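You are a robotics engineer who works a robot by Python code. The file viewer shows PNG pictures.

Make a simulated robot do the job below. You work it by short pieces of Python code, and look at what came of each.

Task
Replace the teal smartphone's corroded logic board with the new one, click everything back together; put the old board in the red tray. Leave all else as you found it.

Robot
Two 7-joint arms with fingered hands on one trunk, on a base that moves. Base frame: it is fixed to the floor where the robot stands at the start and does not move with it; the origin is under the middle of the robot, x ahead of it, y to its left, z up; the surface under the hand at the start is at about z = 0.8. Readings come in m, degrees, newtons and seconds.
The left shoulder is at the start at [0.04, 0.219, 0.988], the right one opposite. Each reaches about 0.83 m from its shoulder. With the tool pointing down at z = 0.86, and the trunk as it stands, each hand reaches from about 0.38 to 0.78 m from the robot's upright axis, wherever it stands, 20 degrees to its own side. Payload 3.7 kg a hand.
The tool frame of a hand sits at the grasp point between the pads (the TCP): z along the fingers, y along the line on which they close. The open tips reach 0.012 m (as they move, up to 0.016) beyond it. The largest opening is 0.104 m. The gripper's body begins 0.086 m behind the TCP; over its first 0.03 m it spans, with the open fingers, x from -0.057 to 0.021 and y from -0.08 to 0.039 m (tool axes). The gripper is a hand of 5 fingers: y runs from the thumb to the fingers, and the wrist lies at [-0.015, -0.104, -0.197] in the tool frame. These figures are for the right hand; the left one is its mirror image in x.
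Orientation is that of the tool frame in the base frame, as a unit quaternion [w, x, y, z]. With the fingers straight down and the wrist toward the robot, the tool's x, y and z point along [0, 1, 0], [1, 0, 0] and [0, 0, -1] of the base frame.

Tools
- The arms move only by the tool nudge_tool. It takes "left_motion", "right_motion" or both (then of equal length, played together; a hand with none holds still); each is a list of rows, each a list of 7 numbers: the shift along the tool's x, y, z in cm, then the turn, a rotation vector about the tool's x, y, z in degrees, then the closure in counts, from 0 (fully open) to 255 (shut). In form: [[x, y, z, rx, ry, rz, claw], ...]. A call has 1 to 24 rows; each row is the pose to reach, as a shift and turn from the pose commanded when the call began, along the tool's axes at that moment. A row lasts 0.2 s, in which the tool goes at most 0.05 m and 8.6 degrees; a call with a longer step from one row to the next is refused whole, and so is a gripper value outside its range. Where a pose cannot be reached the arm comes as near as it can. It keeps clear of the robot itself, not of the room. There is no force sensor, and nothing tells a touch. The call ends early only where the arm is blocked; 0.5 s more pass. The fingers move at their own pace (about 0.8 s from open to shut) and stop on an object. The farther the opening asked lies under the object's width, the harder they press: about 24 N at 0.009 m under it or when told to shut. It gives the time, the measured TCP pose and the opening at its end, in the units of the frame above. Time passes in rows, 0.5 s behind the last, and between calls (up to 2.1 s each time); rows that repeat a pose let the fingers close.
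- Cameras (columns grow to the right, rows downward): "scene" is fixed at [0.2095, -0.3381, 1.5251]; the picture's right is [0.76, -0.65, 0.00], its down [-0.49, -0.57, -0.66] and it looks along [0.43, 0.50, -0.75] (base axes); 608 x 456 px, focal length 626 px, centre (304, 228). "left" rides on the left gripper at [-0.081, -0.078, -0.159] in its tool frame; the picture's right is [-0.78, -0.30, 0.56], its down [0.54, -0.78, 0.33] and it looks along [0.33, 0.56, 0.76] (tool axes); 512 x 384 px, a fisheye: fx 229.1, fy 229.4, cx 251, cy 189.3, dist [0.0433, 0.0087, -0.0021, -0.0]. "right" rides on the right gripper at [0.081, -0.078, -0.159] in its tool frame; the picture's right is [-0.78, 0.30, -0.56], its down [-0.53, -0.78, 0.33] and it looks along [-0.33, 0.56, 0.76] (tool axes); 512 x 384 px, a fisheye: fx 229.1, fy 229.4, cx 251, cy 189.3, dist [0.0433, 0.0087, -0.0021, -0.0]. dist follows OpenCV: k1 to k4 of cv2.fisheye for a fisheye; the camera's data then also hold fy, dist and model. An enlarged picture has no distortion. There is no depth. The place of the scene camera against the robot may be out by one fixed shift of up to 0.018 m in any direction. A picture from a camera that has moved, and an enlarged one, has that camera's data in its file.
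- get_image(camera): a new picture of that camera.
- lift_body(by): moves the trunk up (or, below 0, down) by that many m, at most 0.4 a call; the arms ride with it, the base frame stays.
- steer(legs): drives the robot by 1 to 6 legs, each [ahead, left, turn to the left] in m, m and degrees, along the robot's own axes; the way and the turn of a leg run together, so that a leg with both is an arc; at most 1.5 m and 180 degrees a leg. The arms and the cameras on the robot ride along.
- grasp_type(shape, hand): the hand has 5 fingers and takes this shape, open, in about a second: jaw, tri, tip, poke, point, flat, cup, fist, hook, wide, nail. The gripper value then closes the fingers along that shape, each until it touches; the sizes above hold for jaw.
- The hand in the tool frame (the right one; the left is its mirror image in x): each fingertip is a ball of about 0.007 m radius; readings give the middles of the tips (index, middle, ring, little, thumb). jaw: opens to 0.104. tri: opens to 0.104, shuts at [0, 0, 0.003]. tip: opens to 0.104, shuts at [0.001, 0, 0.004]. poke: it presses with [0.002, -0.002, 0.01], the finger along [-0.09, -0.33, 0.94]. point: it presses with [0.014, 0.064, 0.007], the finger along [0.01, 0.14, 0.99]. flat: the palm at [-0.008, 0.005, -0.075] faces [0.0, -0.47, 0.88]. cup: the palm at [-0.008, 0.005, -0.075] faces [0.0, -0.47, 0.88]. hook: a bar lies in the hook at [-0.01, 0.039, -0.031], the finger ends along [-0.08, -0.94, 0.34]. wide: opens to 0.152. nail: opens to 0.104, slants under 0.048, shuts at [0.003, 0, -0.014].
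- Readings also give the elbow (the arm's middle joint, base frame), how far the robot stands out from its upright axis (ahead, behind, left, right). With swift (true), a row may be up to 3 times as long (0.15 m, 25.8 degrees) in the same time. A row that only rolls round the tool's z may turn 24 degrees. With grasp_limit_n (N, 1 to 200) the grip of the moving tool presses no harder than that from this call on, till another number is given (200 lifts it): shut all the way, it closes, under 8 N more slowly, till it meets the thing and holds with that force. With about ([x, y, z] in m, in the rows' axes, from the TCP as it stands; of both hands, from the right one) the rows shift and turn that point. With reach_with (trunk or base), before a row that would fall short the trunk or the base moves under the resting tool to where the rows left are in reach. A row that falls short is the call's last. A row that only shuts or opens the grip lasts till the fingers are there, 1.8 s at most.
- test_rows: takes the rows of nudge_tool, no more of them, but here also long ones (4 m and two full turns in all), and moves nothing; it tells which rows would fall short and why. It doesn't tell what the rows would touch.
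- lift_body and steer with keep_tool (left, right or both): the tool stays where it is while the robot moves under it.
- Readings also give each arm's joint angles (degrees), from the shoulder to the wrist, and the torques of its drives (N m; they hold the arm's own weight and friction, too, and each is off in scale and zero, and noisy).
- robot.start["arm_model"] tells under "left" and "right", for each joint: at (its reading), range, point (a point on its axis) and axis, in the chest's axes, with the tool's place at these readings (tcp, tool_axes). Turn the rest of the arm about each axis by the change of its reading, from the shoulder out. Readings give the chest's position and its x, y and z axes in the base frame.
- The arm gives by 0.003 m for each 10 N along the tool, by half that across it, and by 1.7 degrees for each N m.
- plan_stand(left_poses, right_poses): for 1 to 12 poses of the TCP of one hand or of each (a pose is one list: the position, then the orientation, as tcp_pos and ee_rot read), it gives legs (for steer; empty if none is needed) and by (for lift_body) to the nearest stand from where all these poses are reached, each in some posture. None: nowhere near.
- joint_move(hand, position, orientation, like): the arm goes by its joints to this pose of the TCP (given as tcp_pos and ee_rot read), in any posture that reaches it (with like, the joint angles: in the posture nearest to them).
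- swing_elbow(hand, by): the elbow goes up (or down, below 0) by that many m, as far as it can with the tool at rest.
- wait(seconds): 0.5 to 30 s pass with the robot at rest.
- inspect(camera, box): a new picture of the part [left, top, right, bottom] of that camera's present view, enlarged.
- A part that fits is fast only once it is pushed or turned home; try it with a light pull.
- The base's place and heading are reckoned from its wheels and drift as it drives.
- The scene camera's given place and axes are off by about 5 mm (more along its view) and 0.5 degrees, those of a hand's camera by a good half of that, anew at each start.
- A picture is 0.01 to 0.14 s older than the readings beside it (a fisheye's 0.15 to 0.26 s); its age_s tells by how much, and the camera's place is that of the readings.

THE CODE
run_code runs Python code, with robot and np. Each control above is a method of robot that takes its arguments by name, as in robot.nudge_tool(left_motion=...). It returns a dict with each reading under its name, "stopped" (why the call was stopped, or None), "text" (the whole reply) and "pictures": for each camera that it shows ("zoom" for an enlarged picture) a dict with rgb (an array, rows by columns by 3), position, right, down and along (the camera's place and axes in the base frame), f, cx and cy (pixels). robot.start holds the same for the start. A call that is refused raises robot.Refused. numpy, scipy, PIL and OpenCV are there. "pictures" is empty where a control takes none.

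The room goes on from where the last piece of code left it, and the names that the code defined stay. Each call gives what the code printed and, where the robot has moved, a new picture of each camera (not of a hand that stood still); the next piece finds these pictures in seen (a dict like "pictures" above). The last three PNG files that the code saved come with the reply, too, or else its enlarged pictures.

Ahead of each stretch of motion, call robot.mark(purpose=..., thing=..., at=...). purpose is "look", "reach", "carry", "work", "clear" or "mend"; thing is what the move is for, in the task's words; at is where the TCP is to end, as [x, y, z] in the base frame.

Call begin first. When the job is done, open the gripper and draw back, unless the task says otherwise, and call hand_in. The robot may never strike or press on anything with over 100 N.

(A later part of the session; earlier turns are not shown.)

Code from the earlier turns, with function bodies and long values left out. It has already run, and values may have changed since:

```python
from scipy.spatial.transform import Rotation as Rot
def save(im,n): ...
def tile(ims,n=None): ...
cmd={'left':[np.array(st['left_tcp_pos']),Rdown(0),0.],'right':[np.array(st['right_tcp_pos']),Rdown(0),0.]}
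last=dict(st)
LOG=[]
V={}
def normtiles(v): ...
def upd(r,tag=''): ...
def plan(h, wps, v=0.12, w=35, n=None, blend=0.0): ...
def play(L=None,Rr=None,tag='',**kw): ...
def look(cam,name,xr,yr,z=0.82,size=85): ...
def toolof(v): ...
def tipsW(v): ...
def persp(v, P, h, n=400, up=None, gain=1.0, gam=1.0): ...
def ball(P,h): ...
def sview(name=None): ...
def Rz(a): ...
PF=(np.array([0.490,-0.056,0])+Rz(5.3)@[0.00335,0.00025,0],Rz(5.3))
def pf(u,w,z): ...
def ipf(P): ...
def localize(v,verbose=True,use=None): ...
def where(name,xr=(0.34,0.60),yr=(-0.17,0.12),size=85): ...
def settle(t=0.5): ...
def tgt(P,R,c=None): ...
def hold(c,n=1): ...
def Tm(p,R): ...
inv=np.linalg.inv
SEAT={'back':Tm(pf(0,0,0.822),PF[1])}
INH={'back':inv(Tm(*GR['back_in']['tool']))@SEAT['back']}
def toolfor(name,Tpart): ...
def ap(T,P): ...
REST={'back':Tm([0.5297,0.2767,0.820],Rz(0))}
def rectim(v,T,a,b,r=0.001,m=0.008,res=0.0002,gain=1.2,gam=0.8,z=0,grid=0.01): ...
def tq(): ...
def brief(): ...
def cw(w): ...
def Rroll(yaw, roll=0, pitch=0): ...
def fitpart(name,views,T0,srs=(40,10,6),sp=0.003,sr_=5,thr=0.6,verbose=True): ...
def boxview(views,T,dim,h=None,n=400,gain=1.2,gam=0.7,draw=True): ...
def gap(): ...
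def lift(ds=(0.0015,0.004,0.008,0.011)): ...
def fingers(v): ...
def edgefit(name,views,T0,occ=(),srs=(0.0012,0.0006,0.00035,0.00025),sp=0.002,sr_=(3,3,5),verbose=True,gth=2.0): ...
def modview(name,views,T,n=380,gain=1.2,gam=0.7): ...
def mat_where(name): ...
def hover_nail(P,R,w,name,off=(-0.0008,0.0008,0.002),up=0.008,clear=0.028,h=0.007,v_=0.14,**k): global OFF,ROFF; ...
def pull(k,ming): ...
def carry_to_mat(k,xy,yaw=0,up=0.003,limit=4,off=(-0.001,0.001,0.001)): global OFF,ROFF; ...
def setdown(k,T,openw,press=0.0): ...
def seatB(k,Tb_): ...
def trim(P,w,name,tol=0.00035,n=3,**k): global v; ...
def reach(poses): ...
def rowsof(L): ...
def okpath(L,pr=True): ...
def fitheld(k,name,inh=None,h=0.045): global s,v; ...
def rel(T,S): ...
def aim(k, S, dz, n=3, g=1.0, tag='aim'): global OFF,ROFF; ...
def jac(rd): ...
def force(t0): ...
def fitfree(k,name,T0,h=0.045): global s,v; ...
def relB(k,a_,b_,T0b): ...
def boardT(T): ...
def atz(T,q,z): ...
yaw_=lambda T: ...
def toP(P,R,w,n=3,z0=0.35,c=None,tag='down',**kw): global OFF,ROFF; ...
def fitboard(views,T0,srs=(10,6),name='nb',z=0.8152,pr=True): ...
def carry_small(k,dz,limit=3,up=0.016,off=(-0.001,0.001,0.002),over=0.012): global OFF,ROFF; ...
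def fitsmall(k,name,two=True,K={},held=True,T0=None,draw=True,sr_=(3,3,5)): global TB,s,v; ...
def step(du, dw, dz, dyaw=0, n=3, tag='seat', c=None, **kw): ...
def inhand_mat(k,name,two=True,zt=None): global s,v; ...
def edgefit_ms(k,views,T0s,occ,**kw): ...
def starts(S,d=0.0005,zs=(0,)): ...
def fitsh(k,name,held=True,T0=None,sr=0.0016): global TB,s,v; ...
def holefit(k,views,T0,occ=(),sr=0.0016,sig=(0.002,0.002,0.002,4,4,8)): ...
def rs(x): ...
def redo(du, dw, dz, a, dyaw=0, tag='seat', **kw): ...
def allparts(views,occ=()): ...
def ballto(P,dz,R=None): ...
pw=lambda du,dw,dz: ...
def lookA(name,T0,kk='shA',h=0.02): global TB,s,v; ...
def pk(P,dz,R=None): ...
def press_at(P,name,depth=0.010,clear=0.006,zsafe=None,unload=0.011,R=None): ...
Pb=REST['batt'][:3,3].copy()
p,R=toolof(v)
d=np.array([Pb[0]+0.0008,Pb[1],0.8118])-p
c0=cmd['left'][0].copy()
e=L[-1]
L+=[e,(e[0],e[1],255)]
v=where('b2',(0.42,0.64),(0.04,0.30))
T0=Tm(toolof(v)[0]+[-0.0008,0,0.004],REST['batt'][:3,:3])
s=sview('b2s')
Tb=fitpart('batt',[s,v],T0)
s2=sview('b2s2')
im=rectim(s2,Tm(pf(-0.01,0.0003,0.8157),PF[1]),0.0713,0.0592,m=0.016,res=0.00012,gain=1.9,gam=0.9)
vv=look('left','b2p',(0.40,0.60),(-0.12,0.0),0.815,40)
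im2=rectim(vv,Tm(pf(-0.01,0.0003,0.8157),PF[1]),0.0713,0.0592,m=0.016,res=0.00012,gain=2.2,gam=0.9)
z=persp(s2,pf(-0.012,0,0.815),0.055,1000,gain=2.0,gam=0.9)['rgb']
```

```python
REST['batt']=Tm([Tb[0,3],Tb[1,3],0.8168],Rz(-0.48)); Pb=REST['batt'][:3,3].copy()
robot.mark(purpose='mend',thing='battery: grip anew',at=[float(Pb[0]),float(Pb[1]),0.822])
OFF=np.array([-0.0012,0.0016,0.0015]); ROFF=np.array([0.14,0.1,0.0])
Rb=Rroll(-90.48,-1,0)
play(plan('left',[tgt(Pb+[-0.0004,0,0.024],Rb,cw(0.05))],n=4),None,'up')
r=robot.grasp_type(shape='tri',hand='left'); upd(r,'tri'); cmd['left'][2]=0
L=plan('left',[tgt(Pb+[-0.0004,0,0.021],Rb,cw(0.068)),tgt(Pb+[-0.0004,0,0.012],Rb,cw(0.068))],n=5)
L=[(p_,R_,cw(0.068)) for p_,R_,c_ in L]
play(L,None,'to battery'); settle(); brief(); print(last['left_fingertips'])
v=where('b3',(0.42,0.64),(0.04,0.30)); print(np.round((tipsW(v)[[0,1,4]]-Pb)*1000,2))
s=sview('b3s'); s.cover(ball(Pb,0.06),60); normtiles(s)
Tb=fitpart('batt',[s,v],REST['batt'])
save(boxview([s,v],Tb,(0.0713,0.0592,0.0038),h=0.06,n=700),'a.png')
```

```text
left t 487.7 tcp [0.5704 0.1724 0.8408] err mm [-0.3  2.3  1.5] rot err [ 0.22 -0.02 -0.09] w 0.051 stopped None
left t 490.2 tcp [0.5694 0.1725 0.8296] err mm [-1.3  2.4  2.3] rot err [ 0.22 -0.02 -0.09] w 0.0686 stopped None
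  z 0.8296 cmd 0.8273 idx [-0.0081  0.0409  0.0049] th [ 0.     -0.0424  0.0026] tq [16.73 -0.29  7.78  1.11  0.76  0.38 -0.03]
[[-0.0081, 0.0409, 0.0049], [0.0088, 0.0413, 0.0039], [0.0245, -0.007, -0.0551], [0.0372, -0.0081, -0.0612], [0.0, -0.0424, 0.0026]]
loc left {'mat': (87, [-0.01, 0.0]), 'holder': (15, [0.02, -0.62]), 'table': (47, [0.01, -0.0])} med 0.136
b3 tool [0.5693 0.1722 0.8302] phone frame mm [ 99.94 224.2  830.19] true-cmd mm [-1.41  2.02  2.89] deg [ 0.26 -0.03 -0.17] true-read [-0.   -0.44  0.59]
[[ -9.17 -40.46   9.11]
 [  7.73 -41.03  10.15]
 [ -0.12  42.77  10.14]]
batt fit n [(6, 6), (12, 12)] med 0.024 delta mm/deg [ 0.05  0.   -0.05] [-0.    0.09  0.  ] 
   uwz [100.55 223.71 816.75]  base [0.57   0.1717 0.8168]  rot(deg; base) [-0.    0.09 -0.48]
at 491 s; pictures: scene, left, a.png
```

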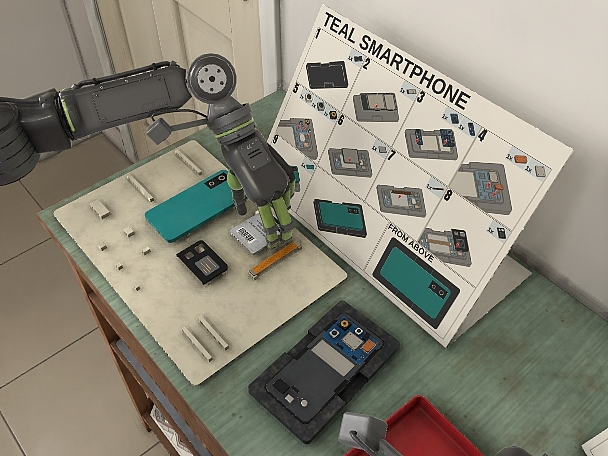

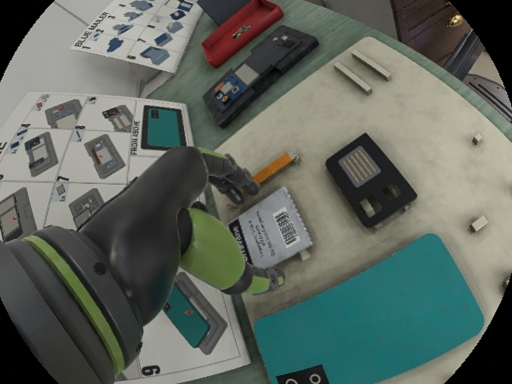

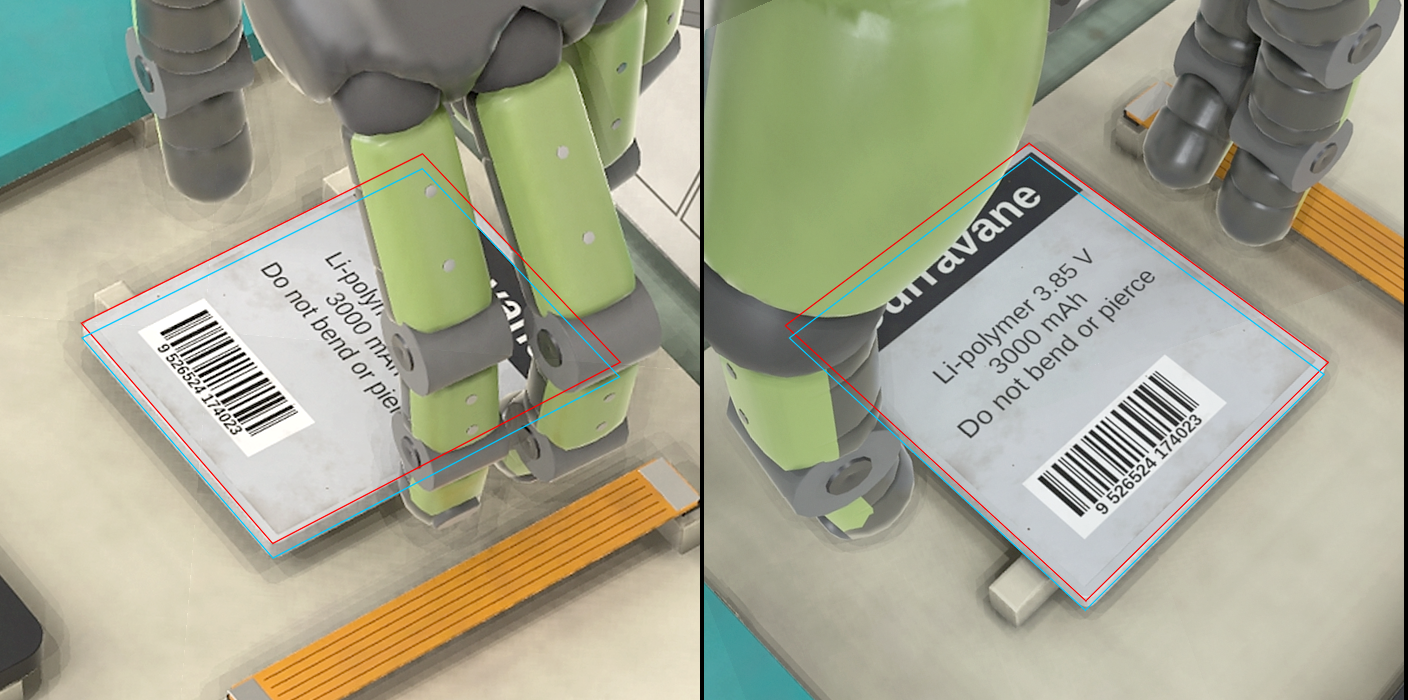

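```python
d=np.array([0.0005,-0.0005,-0.0085]); c0=cmd['left'][0].copy()
L=plan('left',[(c0+d*[1,1,0.35],None,None),(c0+d,None,None)],n=4)
play(L,None,'down'); 
v=where('b4',(0.42,0.64),(0.04,0.30)); tw=(tipsW(v)[[0,1,4]]-Pb)*1000; print(np.round(tw,2))
if tw[:,2].max()<3.0:
    play(hold(255),None,'grip battery',grasp_limit_n=8); brief(); print(last['left_fingertips'],last['left_gripper_width'])
    v=where('b5',(0.42,0.64),(0.04,0.30))
    s=sview('b5s'); s.cover(ball(Pb,0.06),60); normtiles(s)
    Tb=fitpart('batt',[s,v],REST['batt']); print(np.round(ap(inv(Tb),tipsW(v)[[0,1,4]])*1000,2))
save(boxview([s,v],Tb,(0.0713,0.0592,0.0038),h=0.06,n=700),'a.png')
```

```text
left t 491.9 tcp [0.5699 0.1716 0.821 ] err mm [-1.3  2.   2.2] rot err [ 0.22 -0.02 -0.09] w 0.0685 stopped None
loc left {'mat': (85, [-0.01, 0.03]), 'holder': (13, [0.09, -0.65]), 'table': (49, [0.0, -0.01])} med 0.157
b4 tool [0.5697 0.1704 0.8219] phone frame mm [100.13 222.35 821.9 ] true-cmd mm [-1.53  0.71  3.1 ] deg [ 0.28  0.   -0.21] true-read [-0.22 -1.25  0.9 ]
[[ -8.81 -42.26   0.8 ]
 [  8.08 -42.85   1.84]
 [  0.29  40.96   1.86]]
left t 493.7 tcp [0.5701 0.1717 0.8212] err mm [-1.1  2.1  2.4] rot err [ 0.22 -0.02  0.02] w 0.0543 stopped None
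  z 0.8212 cmd 0.8188 idx [-0.0082  0.0334  0.0044] th [ 0.0003 -0.0359  0.0029] tq [15.41 -1.05  6.7   1.24  0.82  0.42  0.01]
[[-0.0082, 0.0334, 0.0044], [0.0096, 0.0347, 0.0039], [0.0246, -0.0071, -0.0632], [0.0358, -0.0085, -0.0689], [0.0003, -0.0359, 0.0029]] 0.0543
loc left {'mat': (89, [-0.02, 0.01]), 'holder': (14, [0.05, -0.59]), 'table': (49, [0.0, 0.01])} med 0.14
b5 tool [0.5699 0.1702 0.8218] phone frame mm [100.33 222.23 821.84] true-cmd mm [-1.31  0.61  3.04] deg [ 0.27 -0.06 -0.16] true-read [-0.21 -1.45  0.64]
batt fit n [(6, 6), (10, 10)] med 0.036 delta mm/deg [ 0.21 -0.66 -0.32] [-0.06  0.03 -0.14] 
   uwz [100.64 223.03 816.48]  base [0.5701 0.1711 0.8165]  rot(deg; base) [-0.06  0.03 -0.62]
[[ -8.41 -34.29   1.41]
 [  9.38 -35.6    1.99]
 [  0.12  35.02   1.95]]
at 494 s; pictures: scene, left, a.png
```

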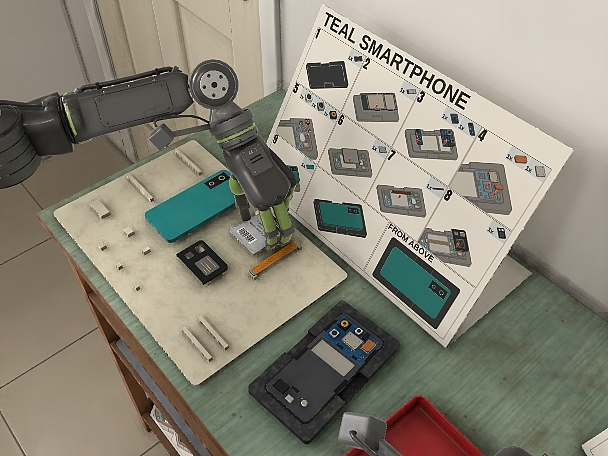

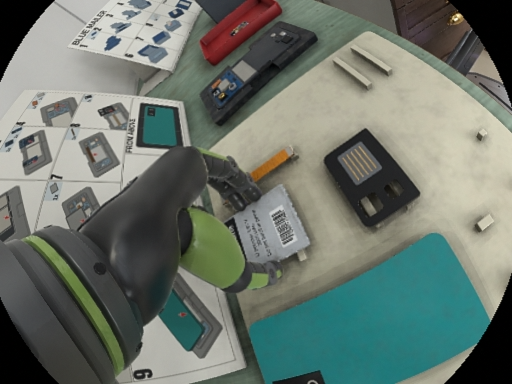

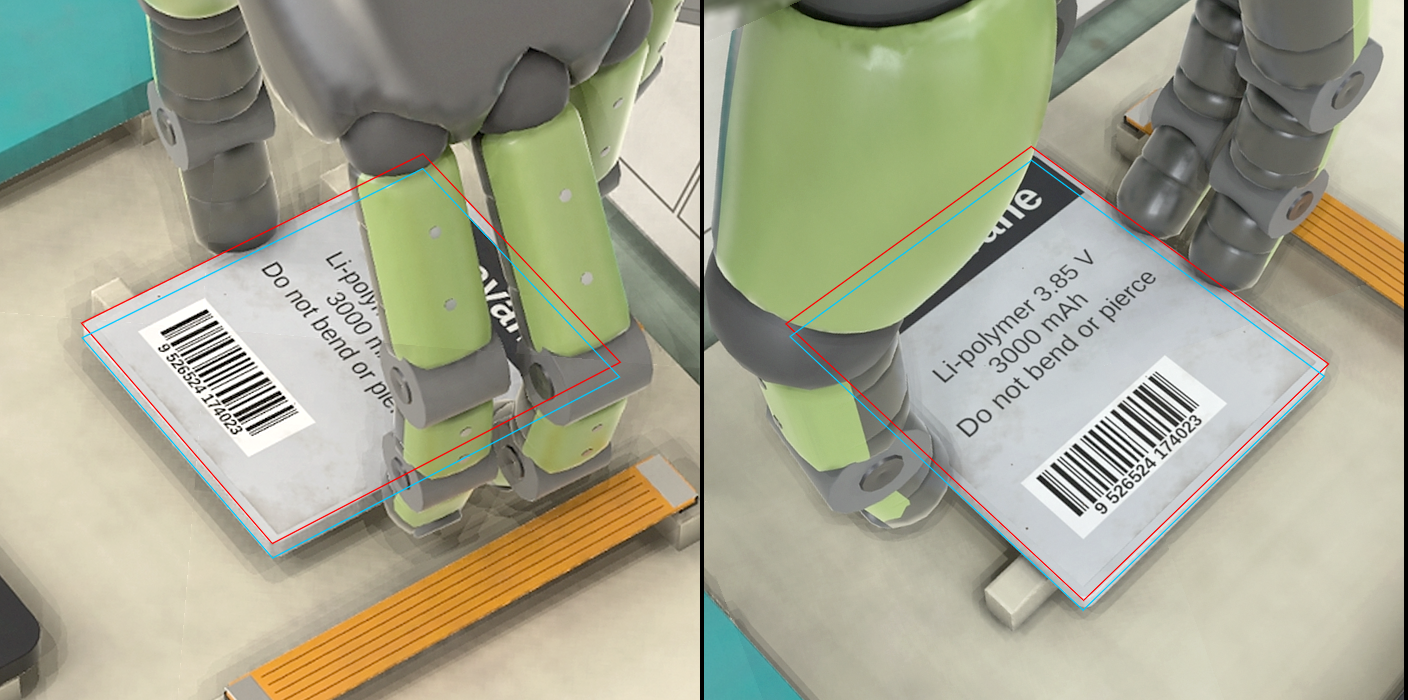

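```python
INH['batt']=inv(Tm(*toolof(v)))@Tb
Sb=SEAT['batt']; S2=Sb.copy(); S2[2,3]+=0.0075; p,R=toolfor('batt',S2)
robot.mark(purpose='carry',thing='battery',at=[float(x) for x in toolfor('batt',Sb)[0]])
lift((0.0015,0.004,0.008,0.013)); print(last['left_fingertips'],last['left_gripper_width'])
if last['left_gripper_width']>0.051:
    OFF=np.array([-0.0008,0.0008,0.0022]); ROFF=np.array([0.2,0.0,-0.1]); c0=cmd['left'][0]
    L=plan('left',[(c0+[-0.004,-0.012,0.014],None,None),tgt(p+[0.002,0.008,0.016],R),tgt(p,R)],v=0.13,blend=0.25)
    if okpath(L):
        play(L,None,'carry battery'); settle(); brief()
        Tb=fitheld('batt','b6',h=0.06); rel(Tb,Sb); print(np.round(ap(inv(Tb),tipsW(v)[[0,1,4]])*1000,2))
        save(boxview([s,v],Tb,(0.0713,0.0592,0.0038),h=0.06,n=700),'a.png')
```

```text
left t 495.0 tcp [0.5695 0.171  0.8338] err mm [-1.7  1.4  2. ] rot err [ 0.22 -0.02  0.02] w 0.0401 stopped None
[[-0.0084, 0.0248, 0.0029], [0.0083, 0.0256, 0.0032], [0.0252, -0.0044, -0.0644], [0.0367, -0.0063, -0.07], [-0.0013, -0.0227, 0.0006]] 0.0401
at 495 s; pictures: scene, left
```

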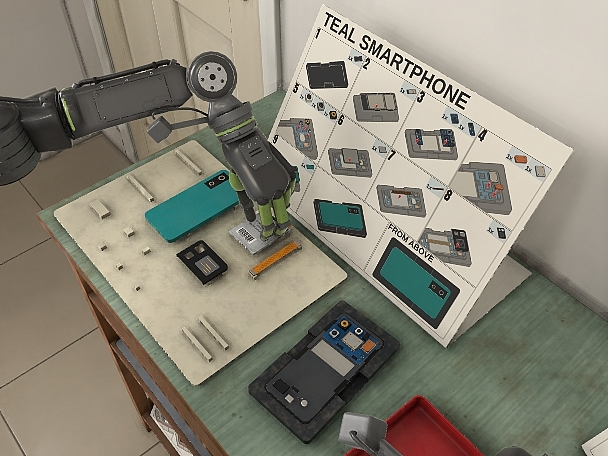

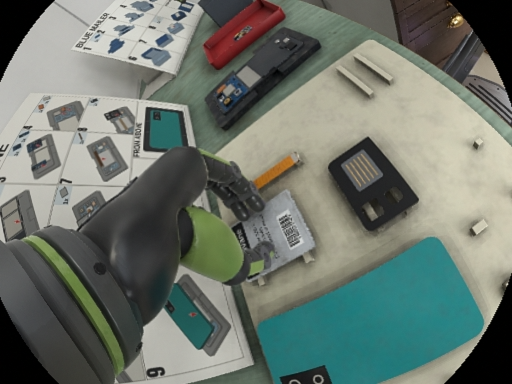

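```python
v=where('b7',(0.42,0.64),(0.04,0.30))
s=sview('b7s'); s.cover(ball(Pb,0.06),60); normtiles(s)
Tb=fitpart('batt',[s,v],REST['batt']); print(np.round(ap(inv(Tb),tipsW(v)[[0,1,4]])*1000,2))
save(boxview([s,v],Tb,(0.0713,0.0592,0.0038),h=0.06,n=700),'a.png')
z=persp(s,ap(Tb,np.array([-0.03,-0.028,-0.002])),0.012,700,gain=1.0,gam=1.0)['rgb']
s3=sview(); s3.cover(ball(ap(Tb,np.array([-0.03,-0.028,-0.002])),0.014),20); normtiles(s3)
z=persp(s3,ap(Tb,np.array([-0.03,-0.028,-0.002])),0.012,700,gain=1.0,gam=1.0)['rgb']; save(z,'b.png')
print(robot.start['text'][:3000])
```

```text
loc left {'mat': (90, [-0.01, 0.0]), 'holder': (15, [0.04, -0.6]), 'table': (44, [-0.0, -0.0])} med 0.145
b7 tool [0.5694 0.1701 0.8339] phone frame mm [ 99.84 222.12 833.93] true-cmd mm [-1.8   0.44  2.13] deg [ 0.25 -0.04 -0.17] true-read [-0.09 -0.92  0.13]
batt fit n [(5, 5), (9, 9)] med 0.026 delta mm/deg [-0.3   0.18 -0.11] [-0.    0.15  0.96] 
   uwz [100.22 223.92 816.69]  base [0.5696 0.1719 0.8167]  rot(deg; base) [-0.    0.15  0.48]
[[ -9.13 -26.51  14.68]
 [  7.55 -27.64  14.47]
 [ -1.1   20.87  16.28]]
time_s: 0.0
left_tcp_pos: [0.5391, 0.134, 0.9768]
left_ee_rot: [0.0, 0.707, 0.707, -0.001]
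left_gripper_width: 0.1037
left_shape: jaw
left_fingertips: [[-0.0056, 0.0581, 0.0027], [0.0111, 0.0594, 0.0044], [0.0278, 0.0602, -0.0009], [0.0427, 0.0571, -0.0193], [0.0006, -0.059, 0.0023]]
left_joint angles: [84.6, 24.8, -44.5, 95.3, 51.1, -112.5, 46.7]
left_joint torques: [15.5, -0.03, 6.46, 1.29, -0.44, 0.59, -0.05]
left_elbow: [0.3336, 0.3406, 0.9751]
right_tcp_pos: [0.4409, -0.2211, 0.9899]
right_ee_rot: [-0.001, 0.707, 0.708, -0.001]
right_gripper_width: 0.1034
right_shape: jaw
right_fingertips: [[0.0049, 0.0584, 0.0031], [-0.0106, 0.0591, 0.0037], [-0.0275, 0.0588, -0.0002], [-0.043, 0.0574, -0.0192], [0.0002, -0.0591, 0.0024]]
right_joint angles: [89.3, 48.2, -45.4, 116.3, -106.6, 112.8, -124.9]
right_joint torques: [11.35, -0.96, 5.69, -1.04, -0.68, -0.63, -0.12]
right_elbow: [0.2613, -0.446, 0.9988]
trunk travel left (down, up): [-0.225, 0.246]
robot x, y, heading: [0.0011, -0.0022, 0.0]
stands out: [0.615, 0.427, 0.416, 0.524]
chest position: [0.0018, -0.0002, 0.9876]
chest axes: [[1.0, 0.0, -0.0018], [0.0, 1.0, 0.0006], [0.0018, -0.0006, 1.0]]
at 496 s; pictures: a.png, b.png
```

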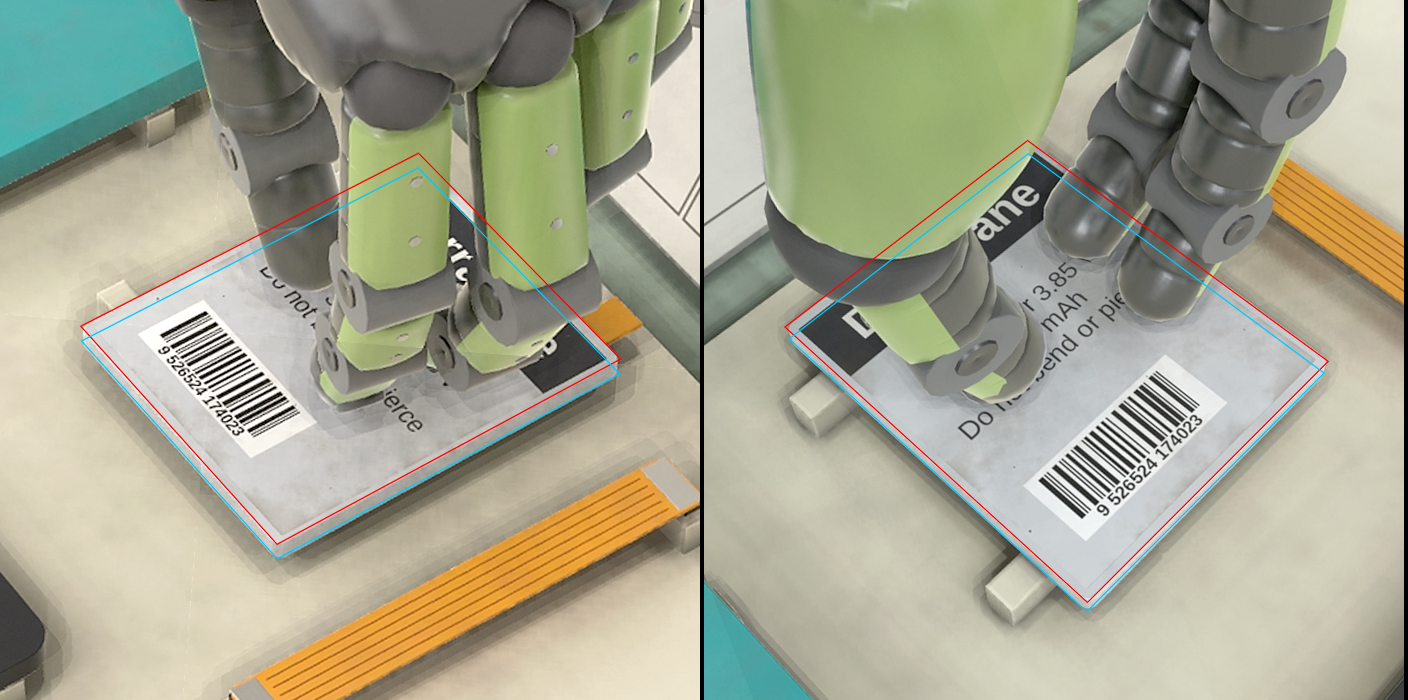

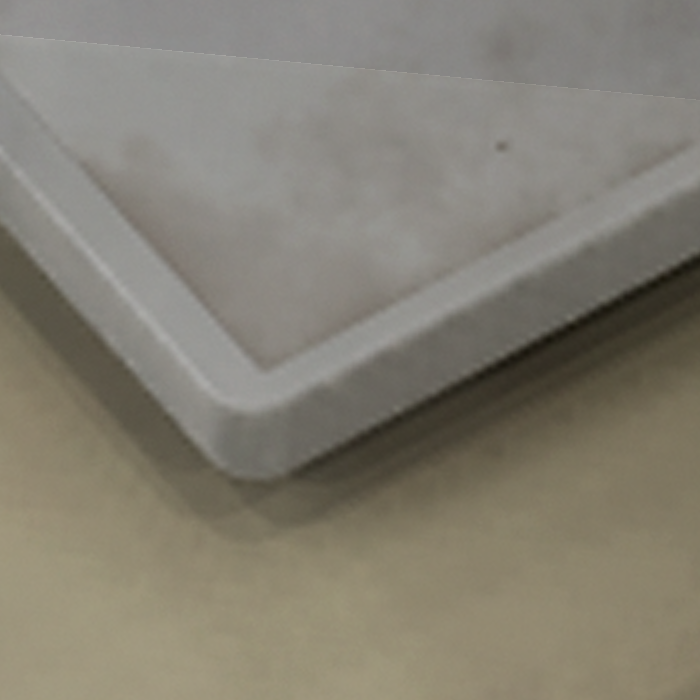

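```python
REST['batt']=Tm([Tb[0,3],Tb[1,3],0.8168],Rz(0.48)); Pb=REST['batt'][:3,3].copy()
robot.mark(purpose='mend',thing='battery: grip anew, deeper',at=[float(Pb[0]),float(Pb[1]),0.8185])
OFF=np.array([-0.0014,0.0010,0.0028]); ROFF=np.array([0.25,-0.04,-0.17])
Rb=Rroll(-89.52,-1,0); cc=cw(0.0655)
L=[tgt(Pb+[-0.0003,0.0002,z],Rb,cc) for z in (0.017,0.0165,0.015,0.011,0.006,0.003,0.0018)]
play(L,None,'down'); print(last['left_fingertips'])
v=where('b8',(0.42,0.64),(0.04,0.30)); tw=(tipsW(v)[[0,1,4]]-Pb)*1000; print(np.round(tw,2))
s=sview('b8s'); s.cover(ball(Pb,0.06),60); normtiles(s)
Tb=fitpart('batt',[s,v],REST['batt'])
save(boxview([s,v],Tb,(0.0713,0.0592,0.0038),h=0.06,n=700),'a.png')
```

```text
left t 497.6 tcp [0.5694 0.1718 0.8186] err mm [-1.3  0.7  2.8] rot err [0.1  0.08 0.04] w 0.067 stopped None
[[-0.0074, 0.0398, 0.0035], [0.0083, 0.0404, 0.0044], [0.0253, -0.0068, -0.056], [0.0372, -0.0087, -0.0627], [-0.0001, -0.0414, 0.0023]]
loc left {'mat': (88, [-0.01, 0.0]), 'holder': (14, [0.03, -0.53]), 'table': (49, [0.01, 0.01])} med 0.154
b8 tool [0.5693 0.1716 0.8192] phone frame mm [ 99.94 223.66 819.18] true-cmd mm [-1.36  0.51  3.38] deg [0.22 0.12 0.01] true-read [-0.05 -0.17  0.58]
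[[ -7.21 -40.23  -0.38]
 [  8.5  -40.66  -1.31]
 [ -0.84  41.06  -0.66]]
batt fit n [(6, 6), (10, 10)] med 0.016 delta mm/deg [ 0.01 -0.06 -0.01] [-0.07  0.07 -0.02] 
   uwz [100.23 223.86 816.79]  base [0.5696 0.1719 0.8168]  rot(deg; base) [-0.07  0.07  0.46]
at 498 s; pictures: scene, left, a.png
```

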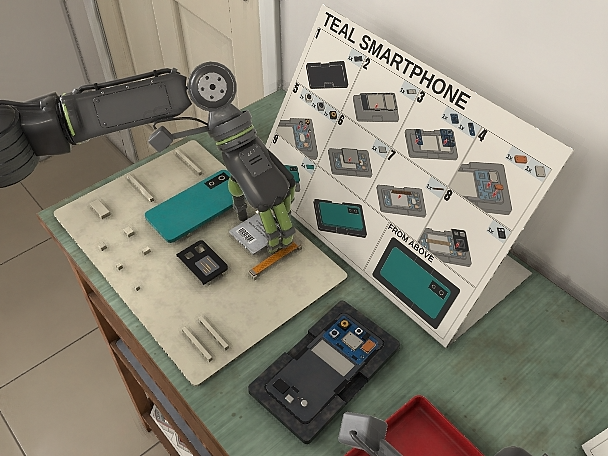

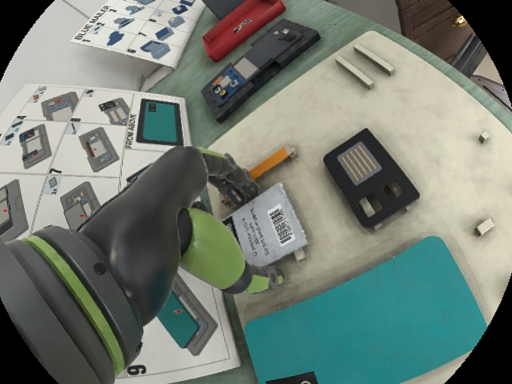

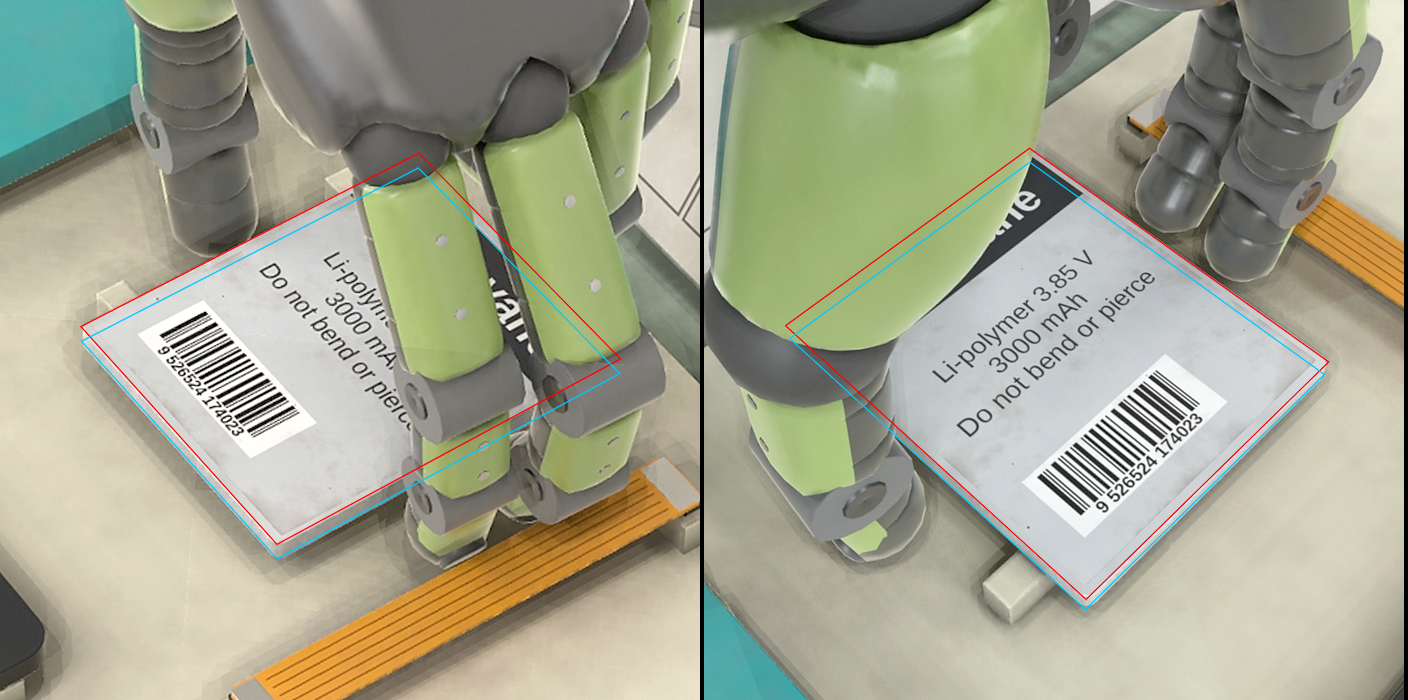

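```python
c0,R0,cc=cmd['left']; e=c0+[0,0,-0.0014]
play([(e,R0,cc),(e,R0,cc),(e,R0,255)],None,'grip battery',grasp_limit_n=7); print(last['left_fingertips'],last['left_gripper_width'])
v=where('b9',(0.42,0.64),(0.04,0.30))
s=sview('b9s'); s.cover(ball(Pb,0.06),60); normtiles(s)
Tb=fitpart('batt',[s,v],REST['batt']); tw=ap(inv(Tb),tipsW(v)[[0,1,4]])*1000; print(np.round(tw,2))
if tw[:,2].max()<-0.7 and last['left_gripper_width']>0.053:
    INH['batt']=inv(Tm(*toolof(v)))@Tb
    robot.mark(purpose='carry',thing='battery',at=[float(x) for x in toolfor('batt',Sb)[0]])
    lift((0.0015,0.004,0.008,0.013)); print(last['left_fingertips'],last['left_gripper_width'])
    v=where('b10',(0.42,0.64),(0.04,0.30)); T0=Tm(*toolof(v))@INH['batt']
    s=sview('b10s'); s.cover(ball(T0[:3,3],0.06),60); normtiles(s)
    Tb=fitpart('batt',[s,v],T0); tw=ap(inv(Tb),tipsW(v)[[0,1,4]])*1000; print(np.round(tw,2))
save(boxview([s,v],Tb,(0.0713,0.0592,0.0038),h=0.06,n=700),'a.png')
```

```text
left t 499.3 tcp [0.5699 0.1731 0.8164] err mm [-0.8  2.   2. ] rot err [0.56 0.08 0.15] w 0.0548 stopped None
[[-0.009, 0.0315, 0.0043], [0.0076, 0.0324, 0.003], [0.0252, -0.007, -0.0602], [0.0359, -0.0077, -0.065], [0.0007, -0.039, 0.0039]] 0.0548
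loc left {'mat': (91, [0.0, 0.0]), 'holder': (14, [0.03, -0.49]), 'table': (48, [0.0, 0.01])} med 0.154
b9 tool [0.5693 0.1726 0.8177] phone frame mm [ 99.97 224.61 817.69] true-cmd mm [-1.43  1.46  3.29] deg [0.59 0.03 0.06] true-read [-0.63 -0.52  1.29]
batt fit n [(7, 7), (10, 10)] med 0.041 delta mm/deg [0.27 4.02 0.1 ] [-0.11 -0.03 -0.7 ] 
   uwz [100.89 227.9  816.9 ]  base [0.5698 0.1759 0.8169]  rot(deg; base) [-0.11 -0.03 -0.22]
[[ -9.05 -35.05  -3.2 ]
 [  7.57 -35.67  -1.92]
 [ -0.49  35.6   -3.48]]
left t 500.4 tcp [0.5696 0.1723 0.8277] err mm [-1.1  1.2  0.3] rot err [0.1  0.08 0.04] w 0.055 stopped None
[[-0.0078, 0.0325, 0.0042], [0.0078, 0.0328, 0.0045], [0.0253, -0.0045, -0.0647], [0.0369, -0.006, -0.0707], [0.0001, -0.0384, 0.0038]] 0.055
loc left {'mat': (89, [-0.01, 0.02]), 'holder': (11, [0.05, -0.53]), 'table': (41, [0.01, -0.0])} med 0.139
b10 tool [0.5692 0.1711 0.8247] phone frame mm [ 99.72 223.14 824.65] true-cmd mm [-1.52 -0.03 -2.75] deg [ 0.24  0.15 -0.06] true-read [-0.41 -1.21 -3.05]
batt fit n [(0, 0), (10, 10)] med 0.021 delta mm/deg [ 0.05 -0.6   0.04] [-0.4   1.36  0.39] 
   uwz [100.63 225.82 823.89]  base [0.5698 0.1738 0.8239]  rot(deg; base) [-0.86  1.46  0.05]
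[[ -8.05 -35.35  -3.57]
 [  7.56 -35.51  -3.52]
 [ -0.81  35.62  -3.2 ]]
at 500 s; pictures: scene, left, a.png
```

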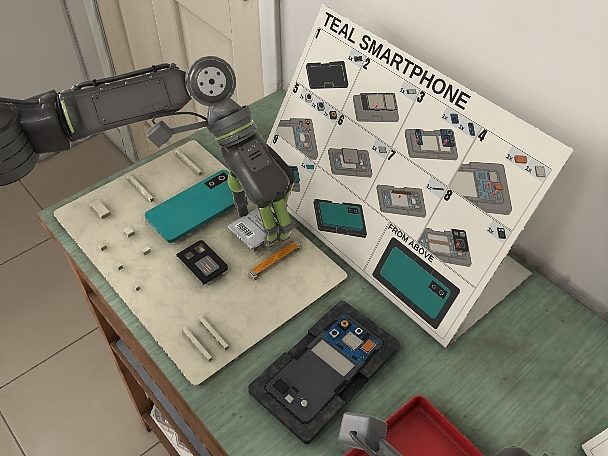

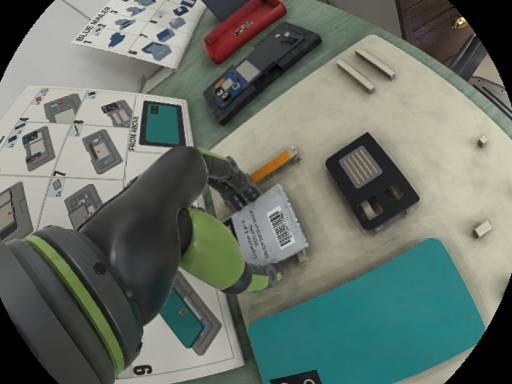

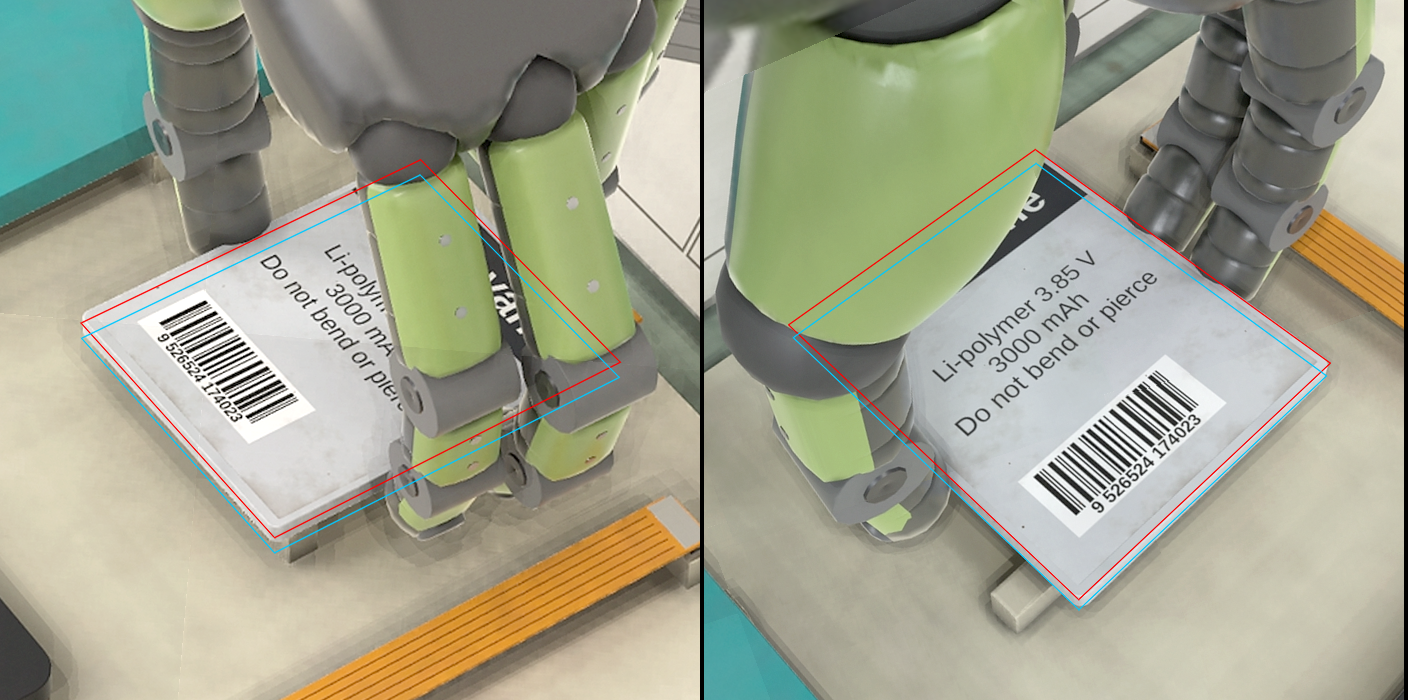

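```python
INH['batt']=inv(Tm(*toolof(v)))@Tb
Sb=SEAT['batt']; S2=Sb.copy(); S2[2,3]+=0.0105; p,R=toolfor('batt',S2)
OFF=np.array([-0.0006,0.0008,0.0024]); ROFF=np.array([0.2,0.0,-0.1]); c0=cmd['left'][0]
L=plan('left',[(c0+[-0.004,-0.012,0.014],None,None),tgt(p+[0.002,0.008,0.014],R),tgt(p,R)],v=0.13,blend=0.25)
if okpath(L):
    play(L,None,'carry battery'); settle(); brief()
    Tb=fitheld('batt','b11',h=0.06); rel(Tb,Sb); print(np.round(ap(inv(Tb),tipsW(v)[[0,1,4]])*1000,2))
    save(boxview([s,v],Tb,(0.0713,0.0592,0.0038),h=0.06,n=700),'a.png')
```

```text
13 every row is in reach left fingertips at the last pose, as now bent (base frame): [[0.479, -0.097, 0.824], [0.495, -0.096, 0.825],
left t 503.5 tcp [ 0.4825 -0.0637  0.828 ] err mm [-1.4  2.   0.8] rot err [-0.05  0.01 -0.16] w 0.0541 stopped None
  z 0.8283 cmd 0.8272 idx [-0.0088  0.0318  0.0043] th [ 0.0001 -0.0384  0.0038] tq [16.08  0.21  8.98 -0.18  0.29  0.83 -0.01]
loc left {'mat': (28, [-0.02, 0.01]), 'holder': (33, [0.05, -0.09]), 'table': (62, [-0.03, 0.04])} med 0.17
b11 tool [ 0.4833 -0.0632  0.8285] phone frame mm [-10.42  -0.72 828.51] true-cmd mm [-0.57  2.56  1.3 ] deg [ 0.08 -0.   -0.13] true-read [0.9  0.24 0.21]
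batt fit n [(9, 9), (10, 10)] med 0.029 delta mm/deg [ 0.19 -0.29 -0.25] [ 0.44 -1.6  -0.58] 
   uwz [ -9.6    1.75 827.55]  base [ 0.4839 -0.0606  0.8275]  rot(deg; base) [ 0.4  -1.57  5.45]
  to seat: mm [0.4  1.45 9.15] deg [ 0.31 -1.59 -0.61]
[[ -8.98 -34.49  -2.93]
 [  7.64 -35.16  -3.22]
 [ -1.45  35.88  -3.19]]
at 504 s; pictures: scene, left, a.png
```

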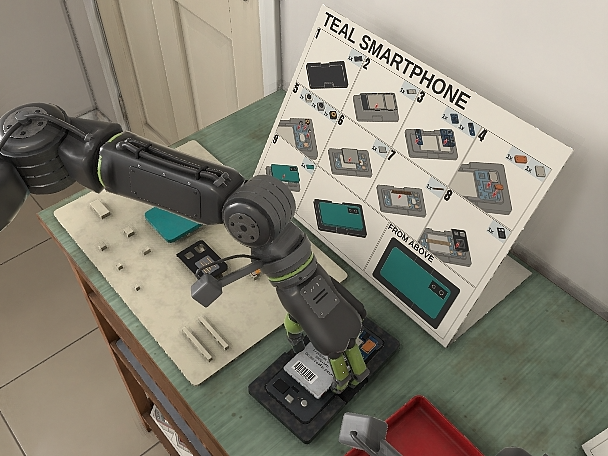

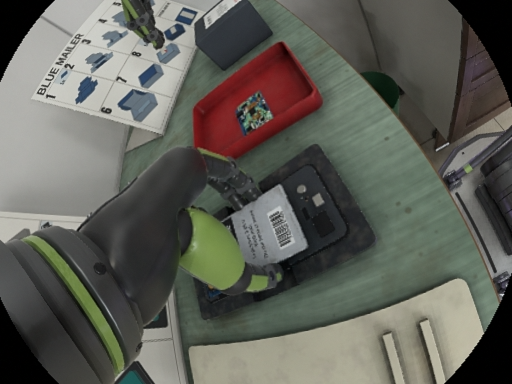

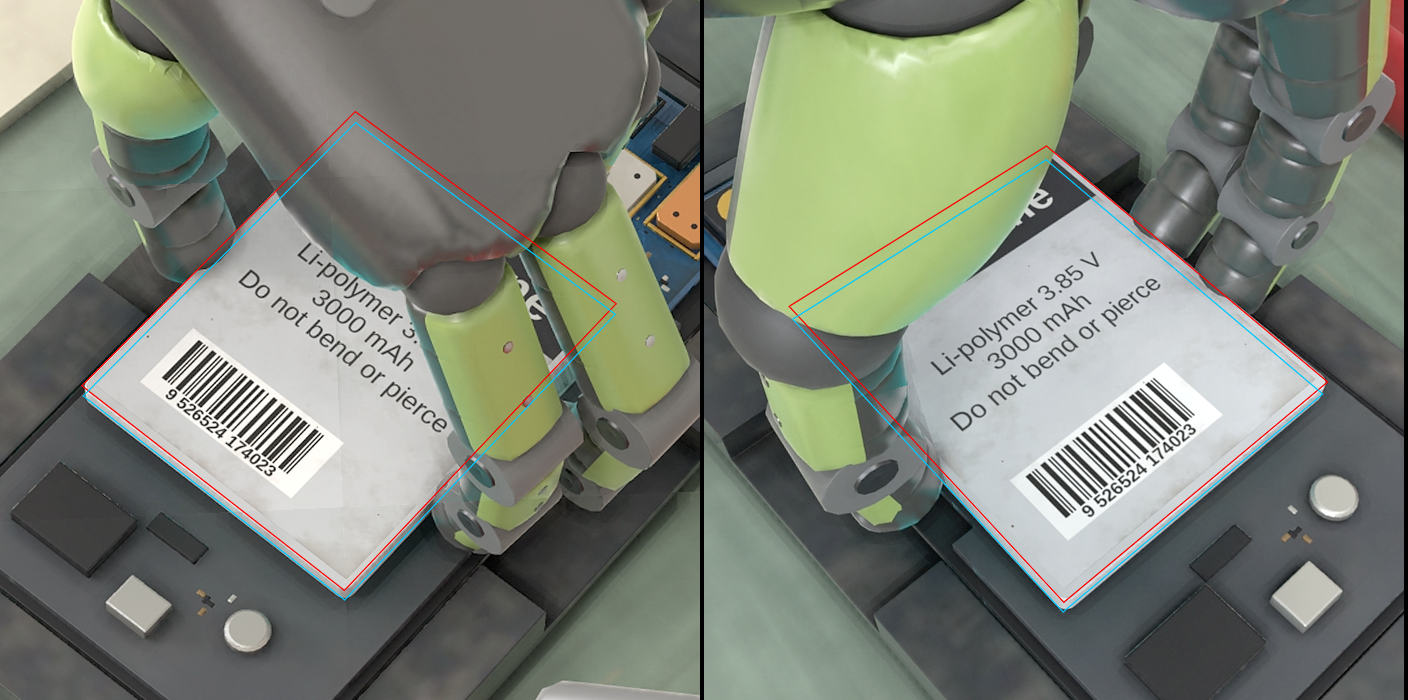

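```python
t0=tq()
aim('batt',Sb@Tm([0,0,0],Rot.from_euler('y',-0.8,degrees=True).as_matrix()),0.0056,n=3,tag='lower battery'); settle(); brief(); force(t0)
Tb=fitheld('batt','b12',h=0.06); rel(Tb,Sb); print(np.round(ipf(tipsW(v)[[0,1,4]])*1000,2))
save(boxview([s,v],Tb,(0.0713,0.0592,0.0038),h=0.06,n=700),'a.png')
```

```text
left t 505.1 tcp [ 0.4854 -0.0658  0.8249] err mm [1.7 1.4 1.2] rot err [-0.06  0.15 -0.09] w 0.0541 stopped None
  z 0.8247 cmd 0.8237 idx [-0.0088  0.0318  0.0043] th [ 0.0001 -0.0384  0.0038] tq [14.72  0.66  7.79  0.29  0.27  0.44 -0.01]
  F on hand [ 1.1 -1.6  2.3] Fz only 3.0
loc left {'mat': (27, [-0.02, 0.0]), 'holder': (33, [0.06, -0.11]), 'table': (60, [-0.02, 0.04])} med 0.145
b12 tool [ 0.4838 -0.0657  0.8263] phone frame mm [-10.23  -3.31 826.26] true-cmd mm [0.11 1.49 2.57] deg [-0.17 -0.12 -0.14] true-read [-1.44 -0.    1.56]
batt fit n [(9, 9), (10, 10)] med 0.016 delta mm/deg [-0.13  0.23  0.14] [-0.22 -1.4   0.28] 
   uwz [ -9.57  -0.6  825.39]  base [ 0.4841 -0.0629  0.8254]  rot(deg; base) [-0.36 -2.32  6.34]
  to seat: mm [ 0.43 -0.9   6.99] deg [-0.48 -2.29  0.28]
[[-18.37 -35.33 822.35]
 [ -0.18 -35.26 823.43]
 [-10.83  35.03 821.88]]
at 506 s; pictures: scene, a.png
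```

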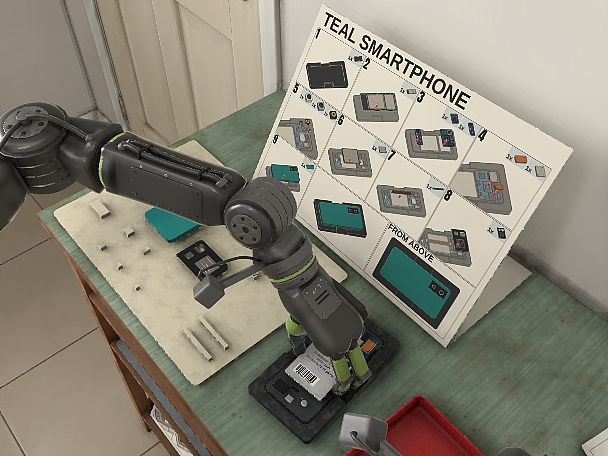

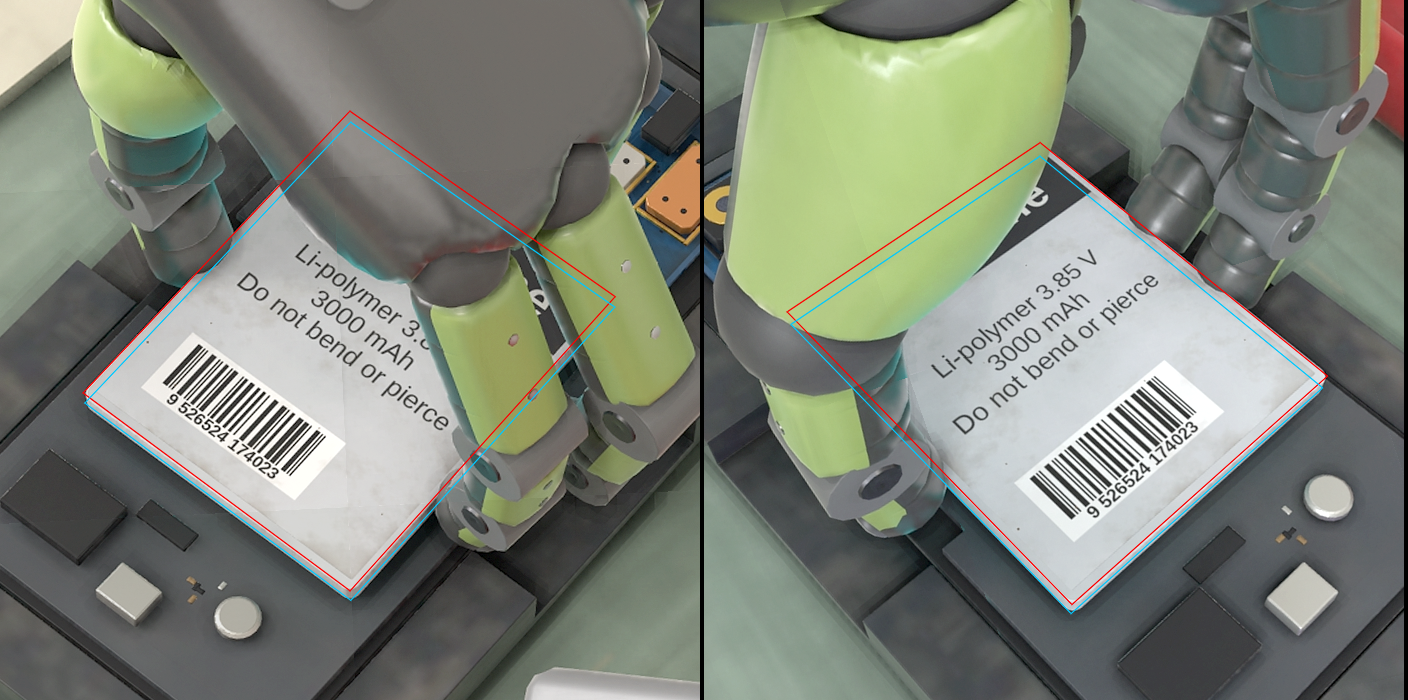

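```python
c0,R0,cc=cmd['left']; e=c0+PF[1]@np.array([-0.0006,0.0007,-0.0014])
play([(c0+(e-c0)*[1,1,0.4],R0,cc),(e,R0,cc)],None,'lower battery'); settle(); brief(); force(t0)
Tb=fitheld('batt','b13',h=0.06); rel(Tb,Sb); print(np.round(ipf(tipsW(v)[[0,1,4]])*1000,2))
save(boxview([s,v],Tb,(0.0713,0.0592,0.0038),h=0.06,n=700),'a.png')
```

```text
left t 506.0 tcp [ 0.4837 -0.0655  0.8252] err mm [0.7 1.1 2.9] rot err [-0.38 -0.21  0.03] w 0.0541 stopped None
  z 0.8252 cmd 0.8223 idx [-0.0088  0.0318  0.0043] th [ 0.0001 -0.0384  0.0038] tq [13.09  0.2   6.98  0.55  0.42  0.26  0.02]
  F on hand [ 1.4 -0.6  5.3] Fz only 5.9
loc left {'mat': (26, [-0.05, 0.04]), 'holder': (34, [0.05, -0.1]), 'table': (60, [-0.03, 0.04])} med 0.152
b13 tool [ 0.4832 -0.0661  0.826 ] phone frame mm [-10.82  -3.6  826.02] true-cmd mm [0.22 0.51 3.74] deg [-0.25 -0.25 -0.08] true-read [-0.5  -0.46  0.82]
batt fit n [(9, 9), (9, 9)] med 0.023 delta mm/deg [-0.    0.07  0.07] [-0.1  -0.46  0.13] 
   uwz [-10.17  -0.82 825.23]  base [ 0.4836 -0.0632  0.8252]  rot(deg; base) [-0.51 -2.91  6.53]
  to seat: mm [-0.17 -1.12  6.83] deg [-0.67 -2.87  0.47]
[[-18.92 -35.64 822.15]
 [ -0.73 -35.55 823.26]
 [-11.45  34.73 821.59]]
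at 507 s; pictures: scene, a.png
```

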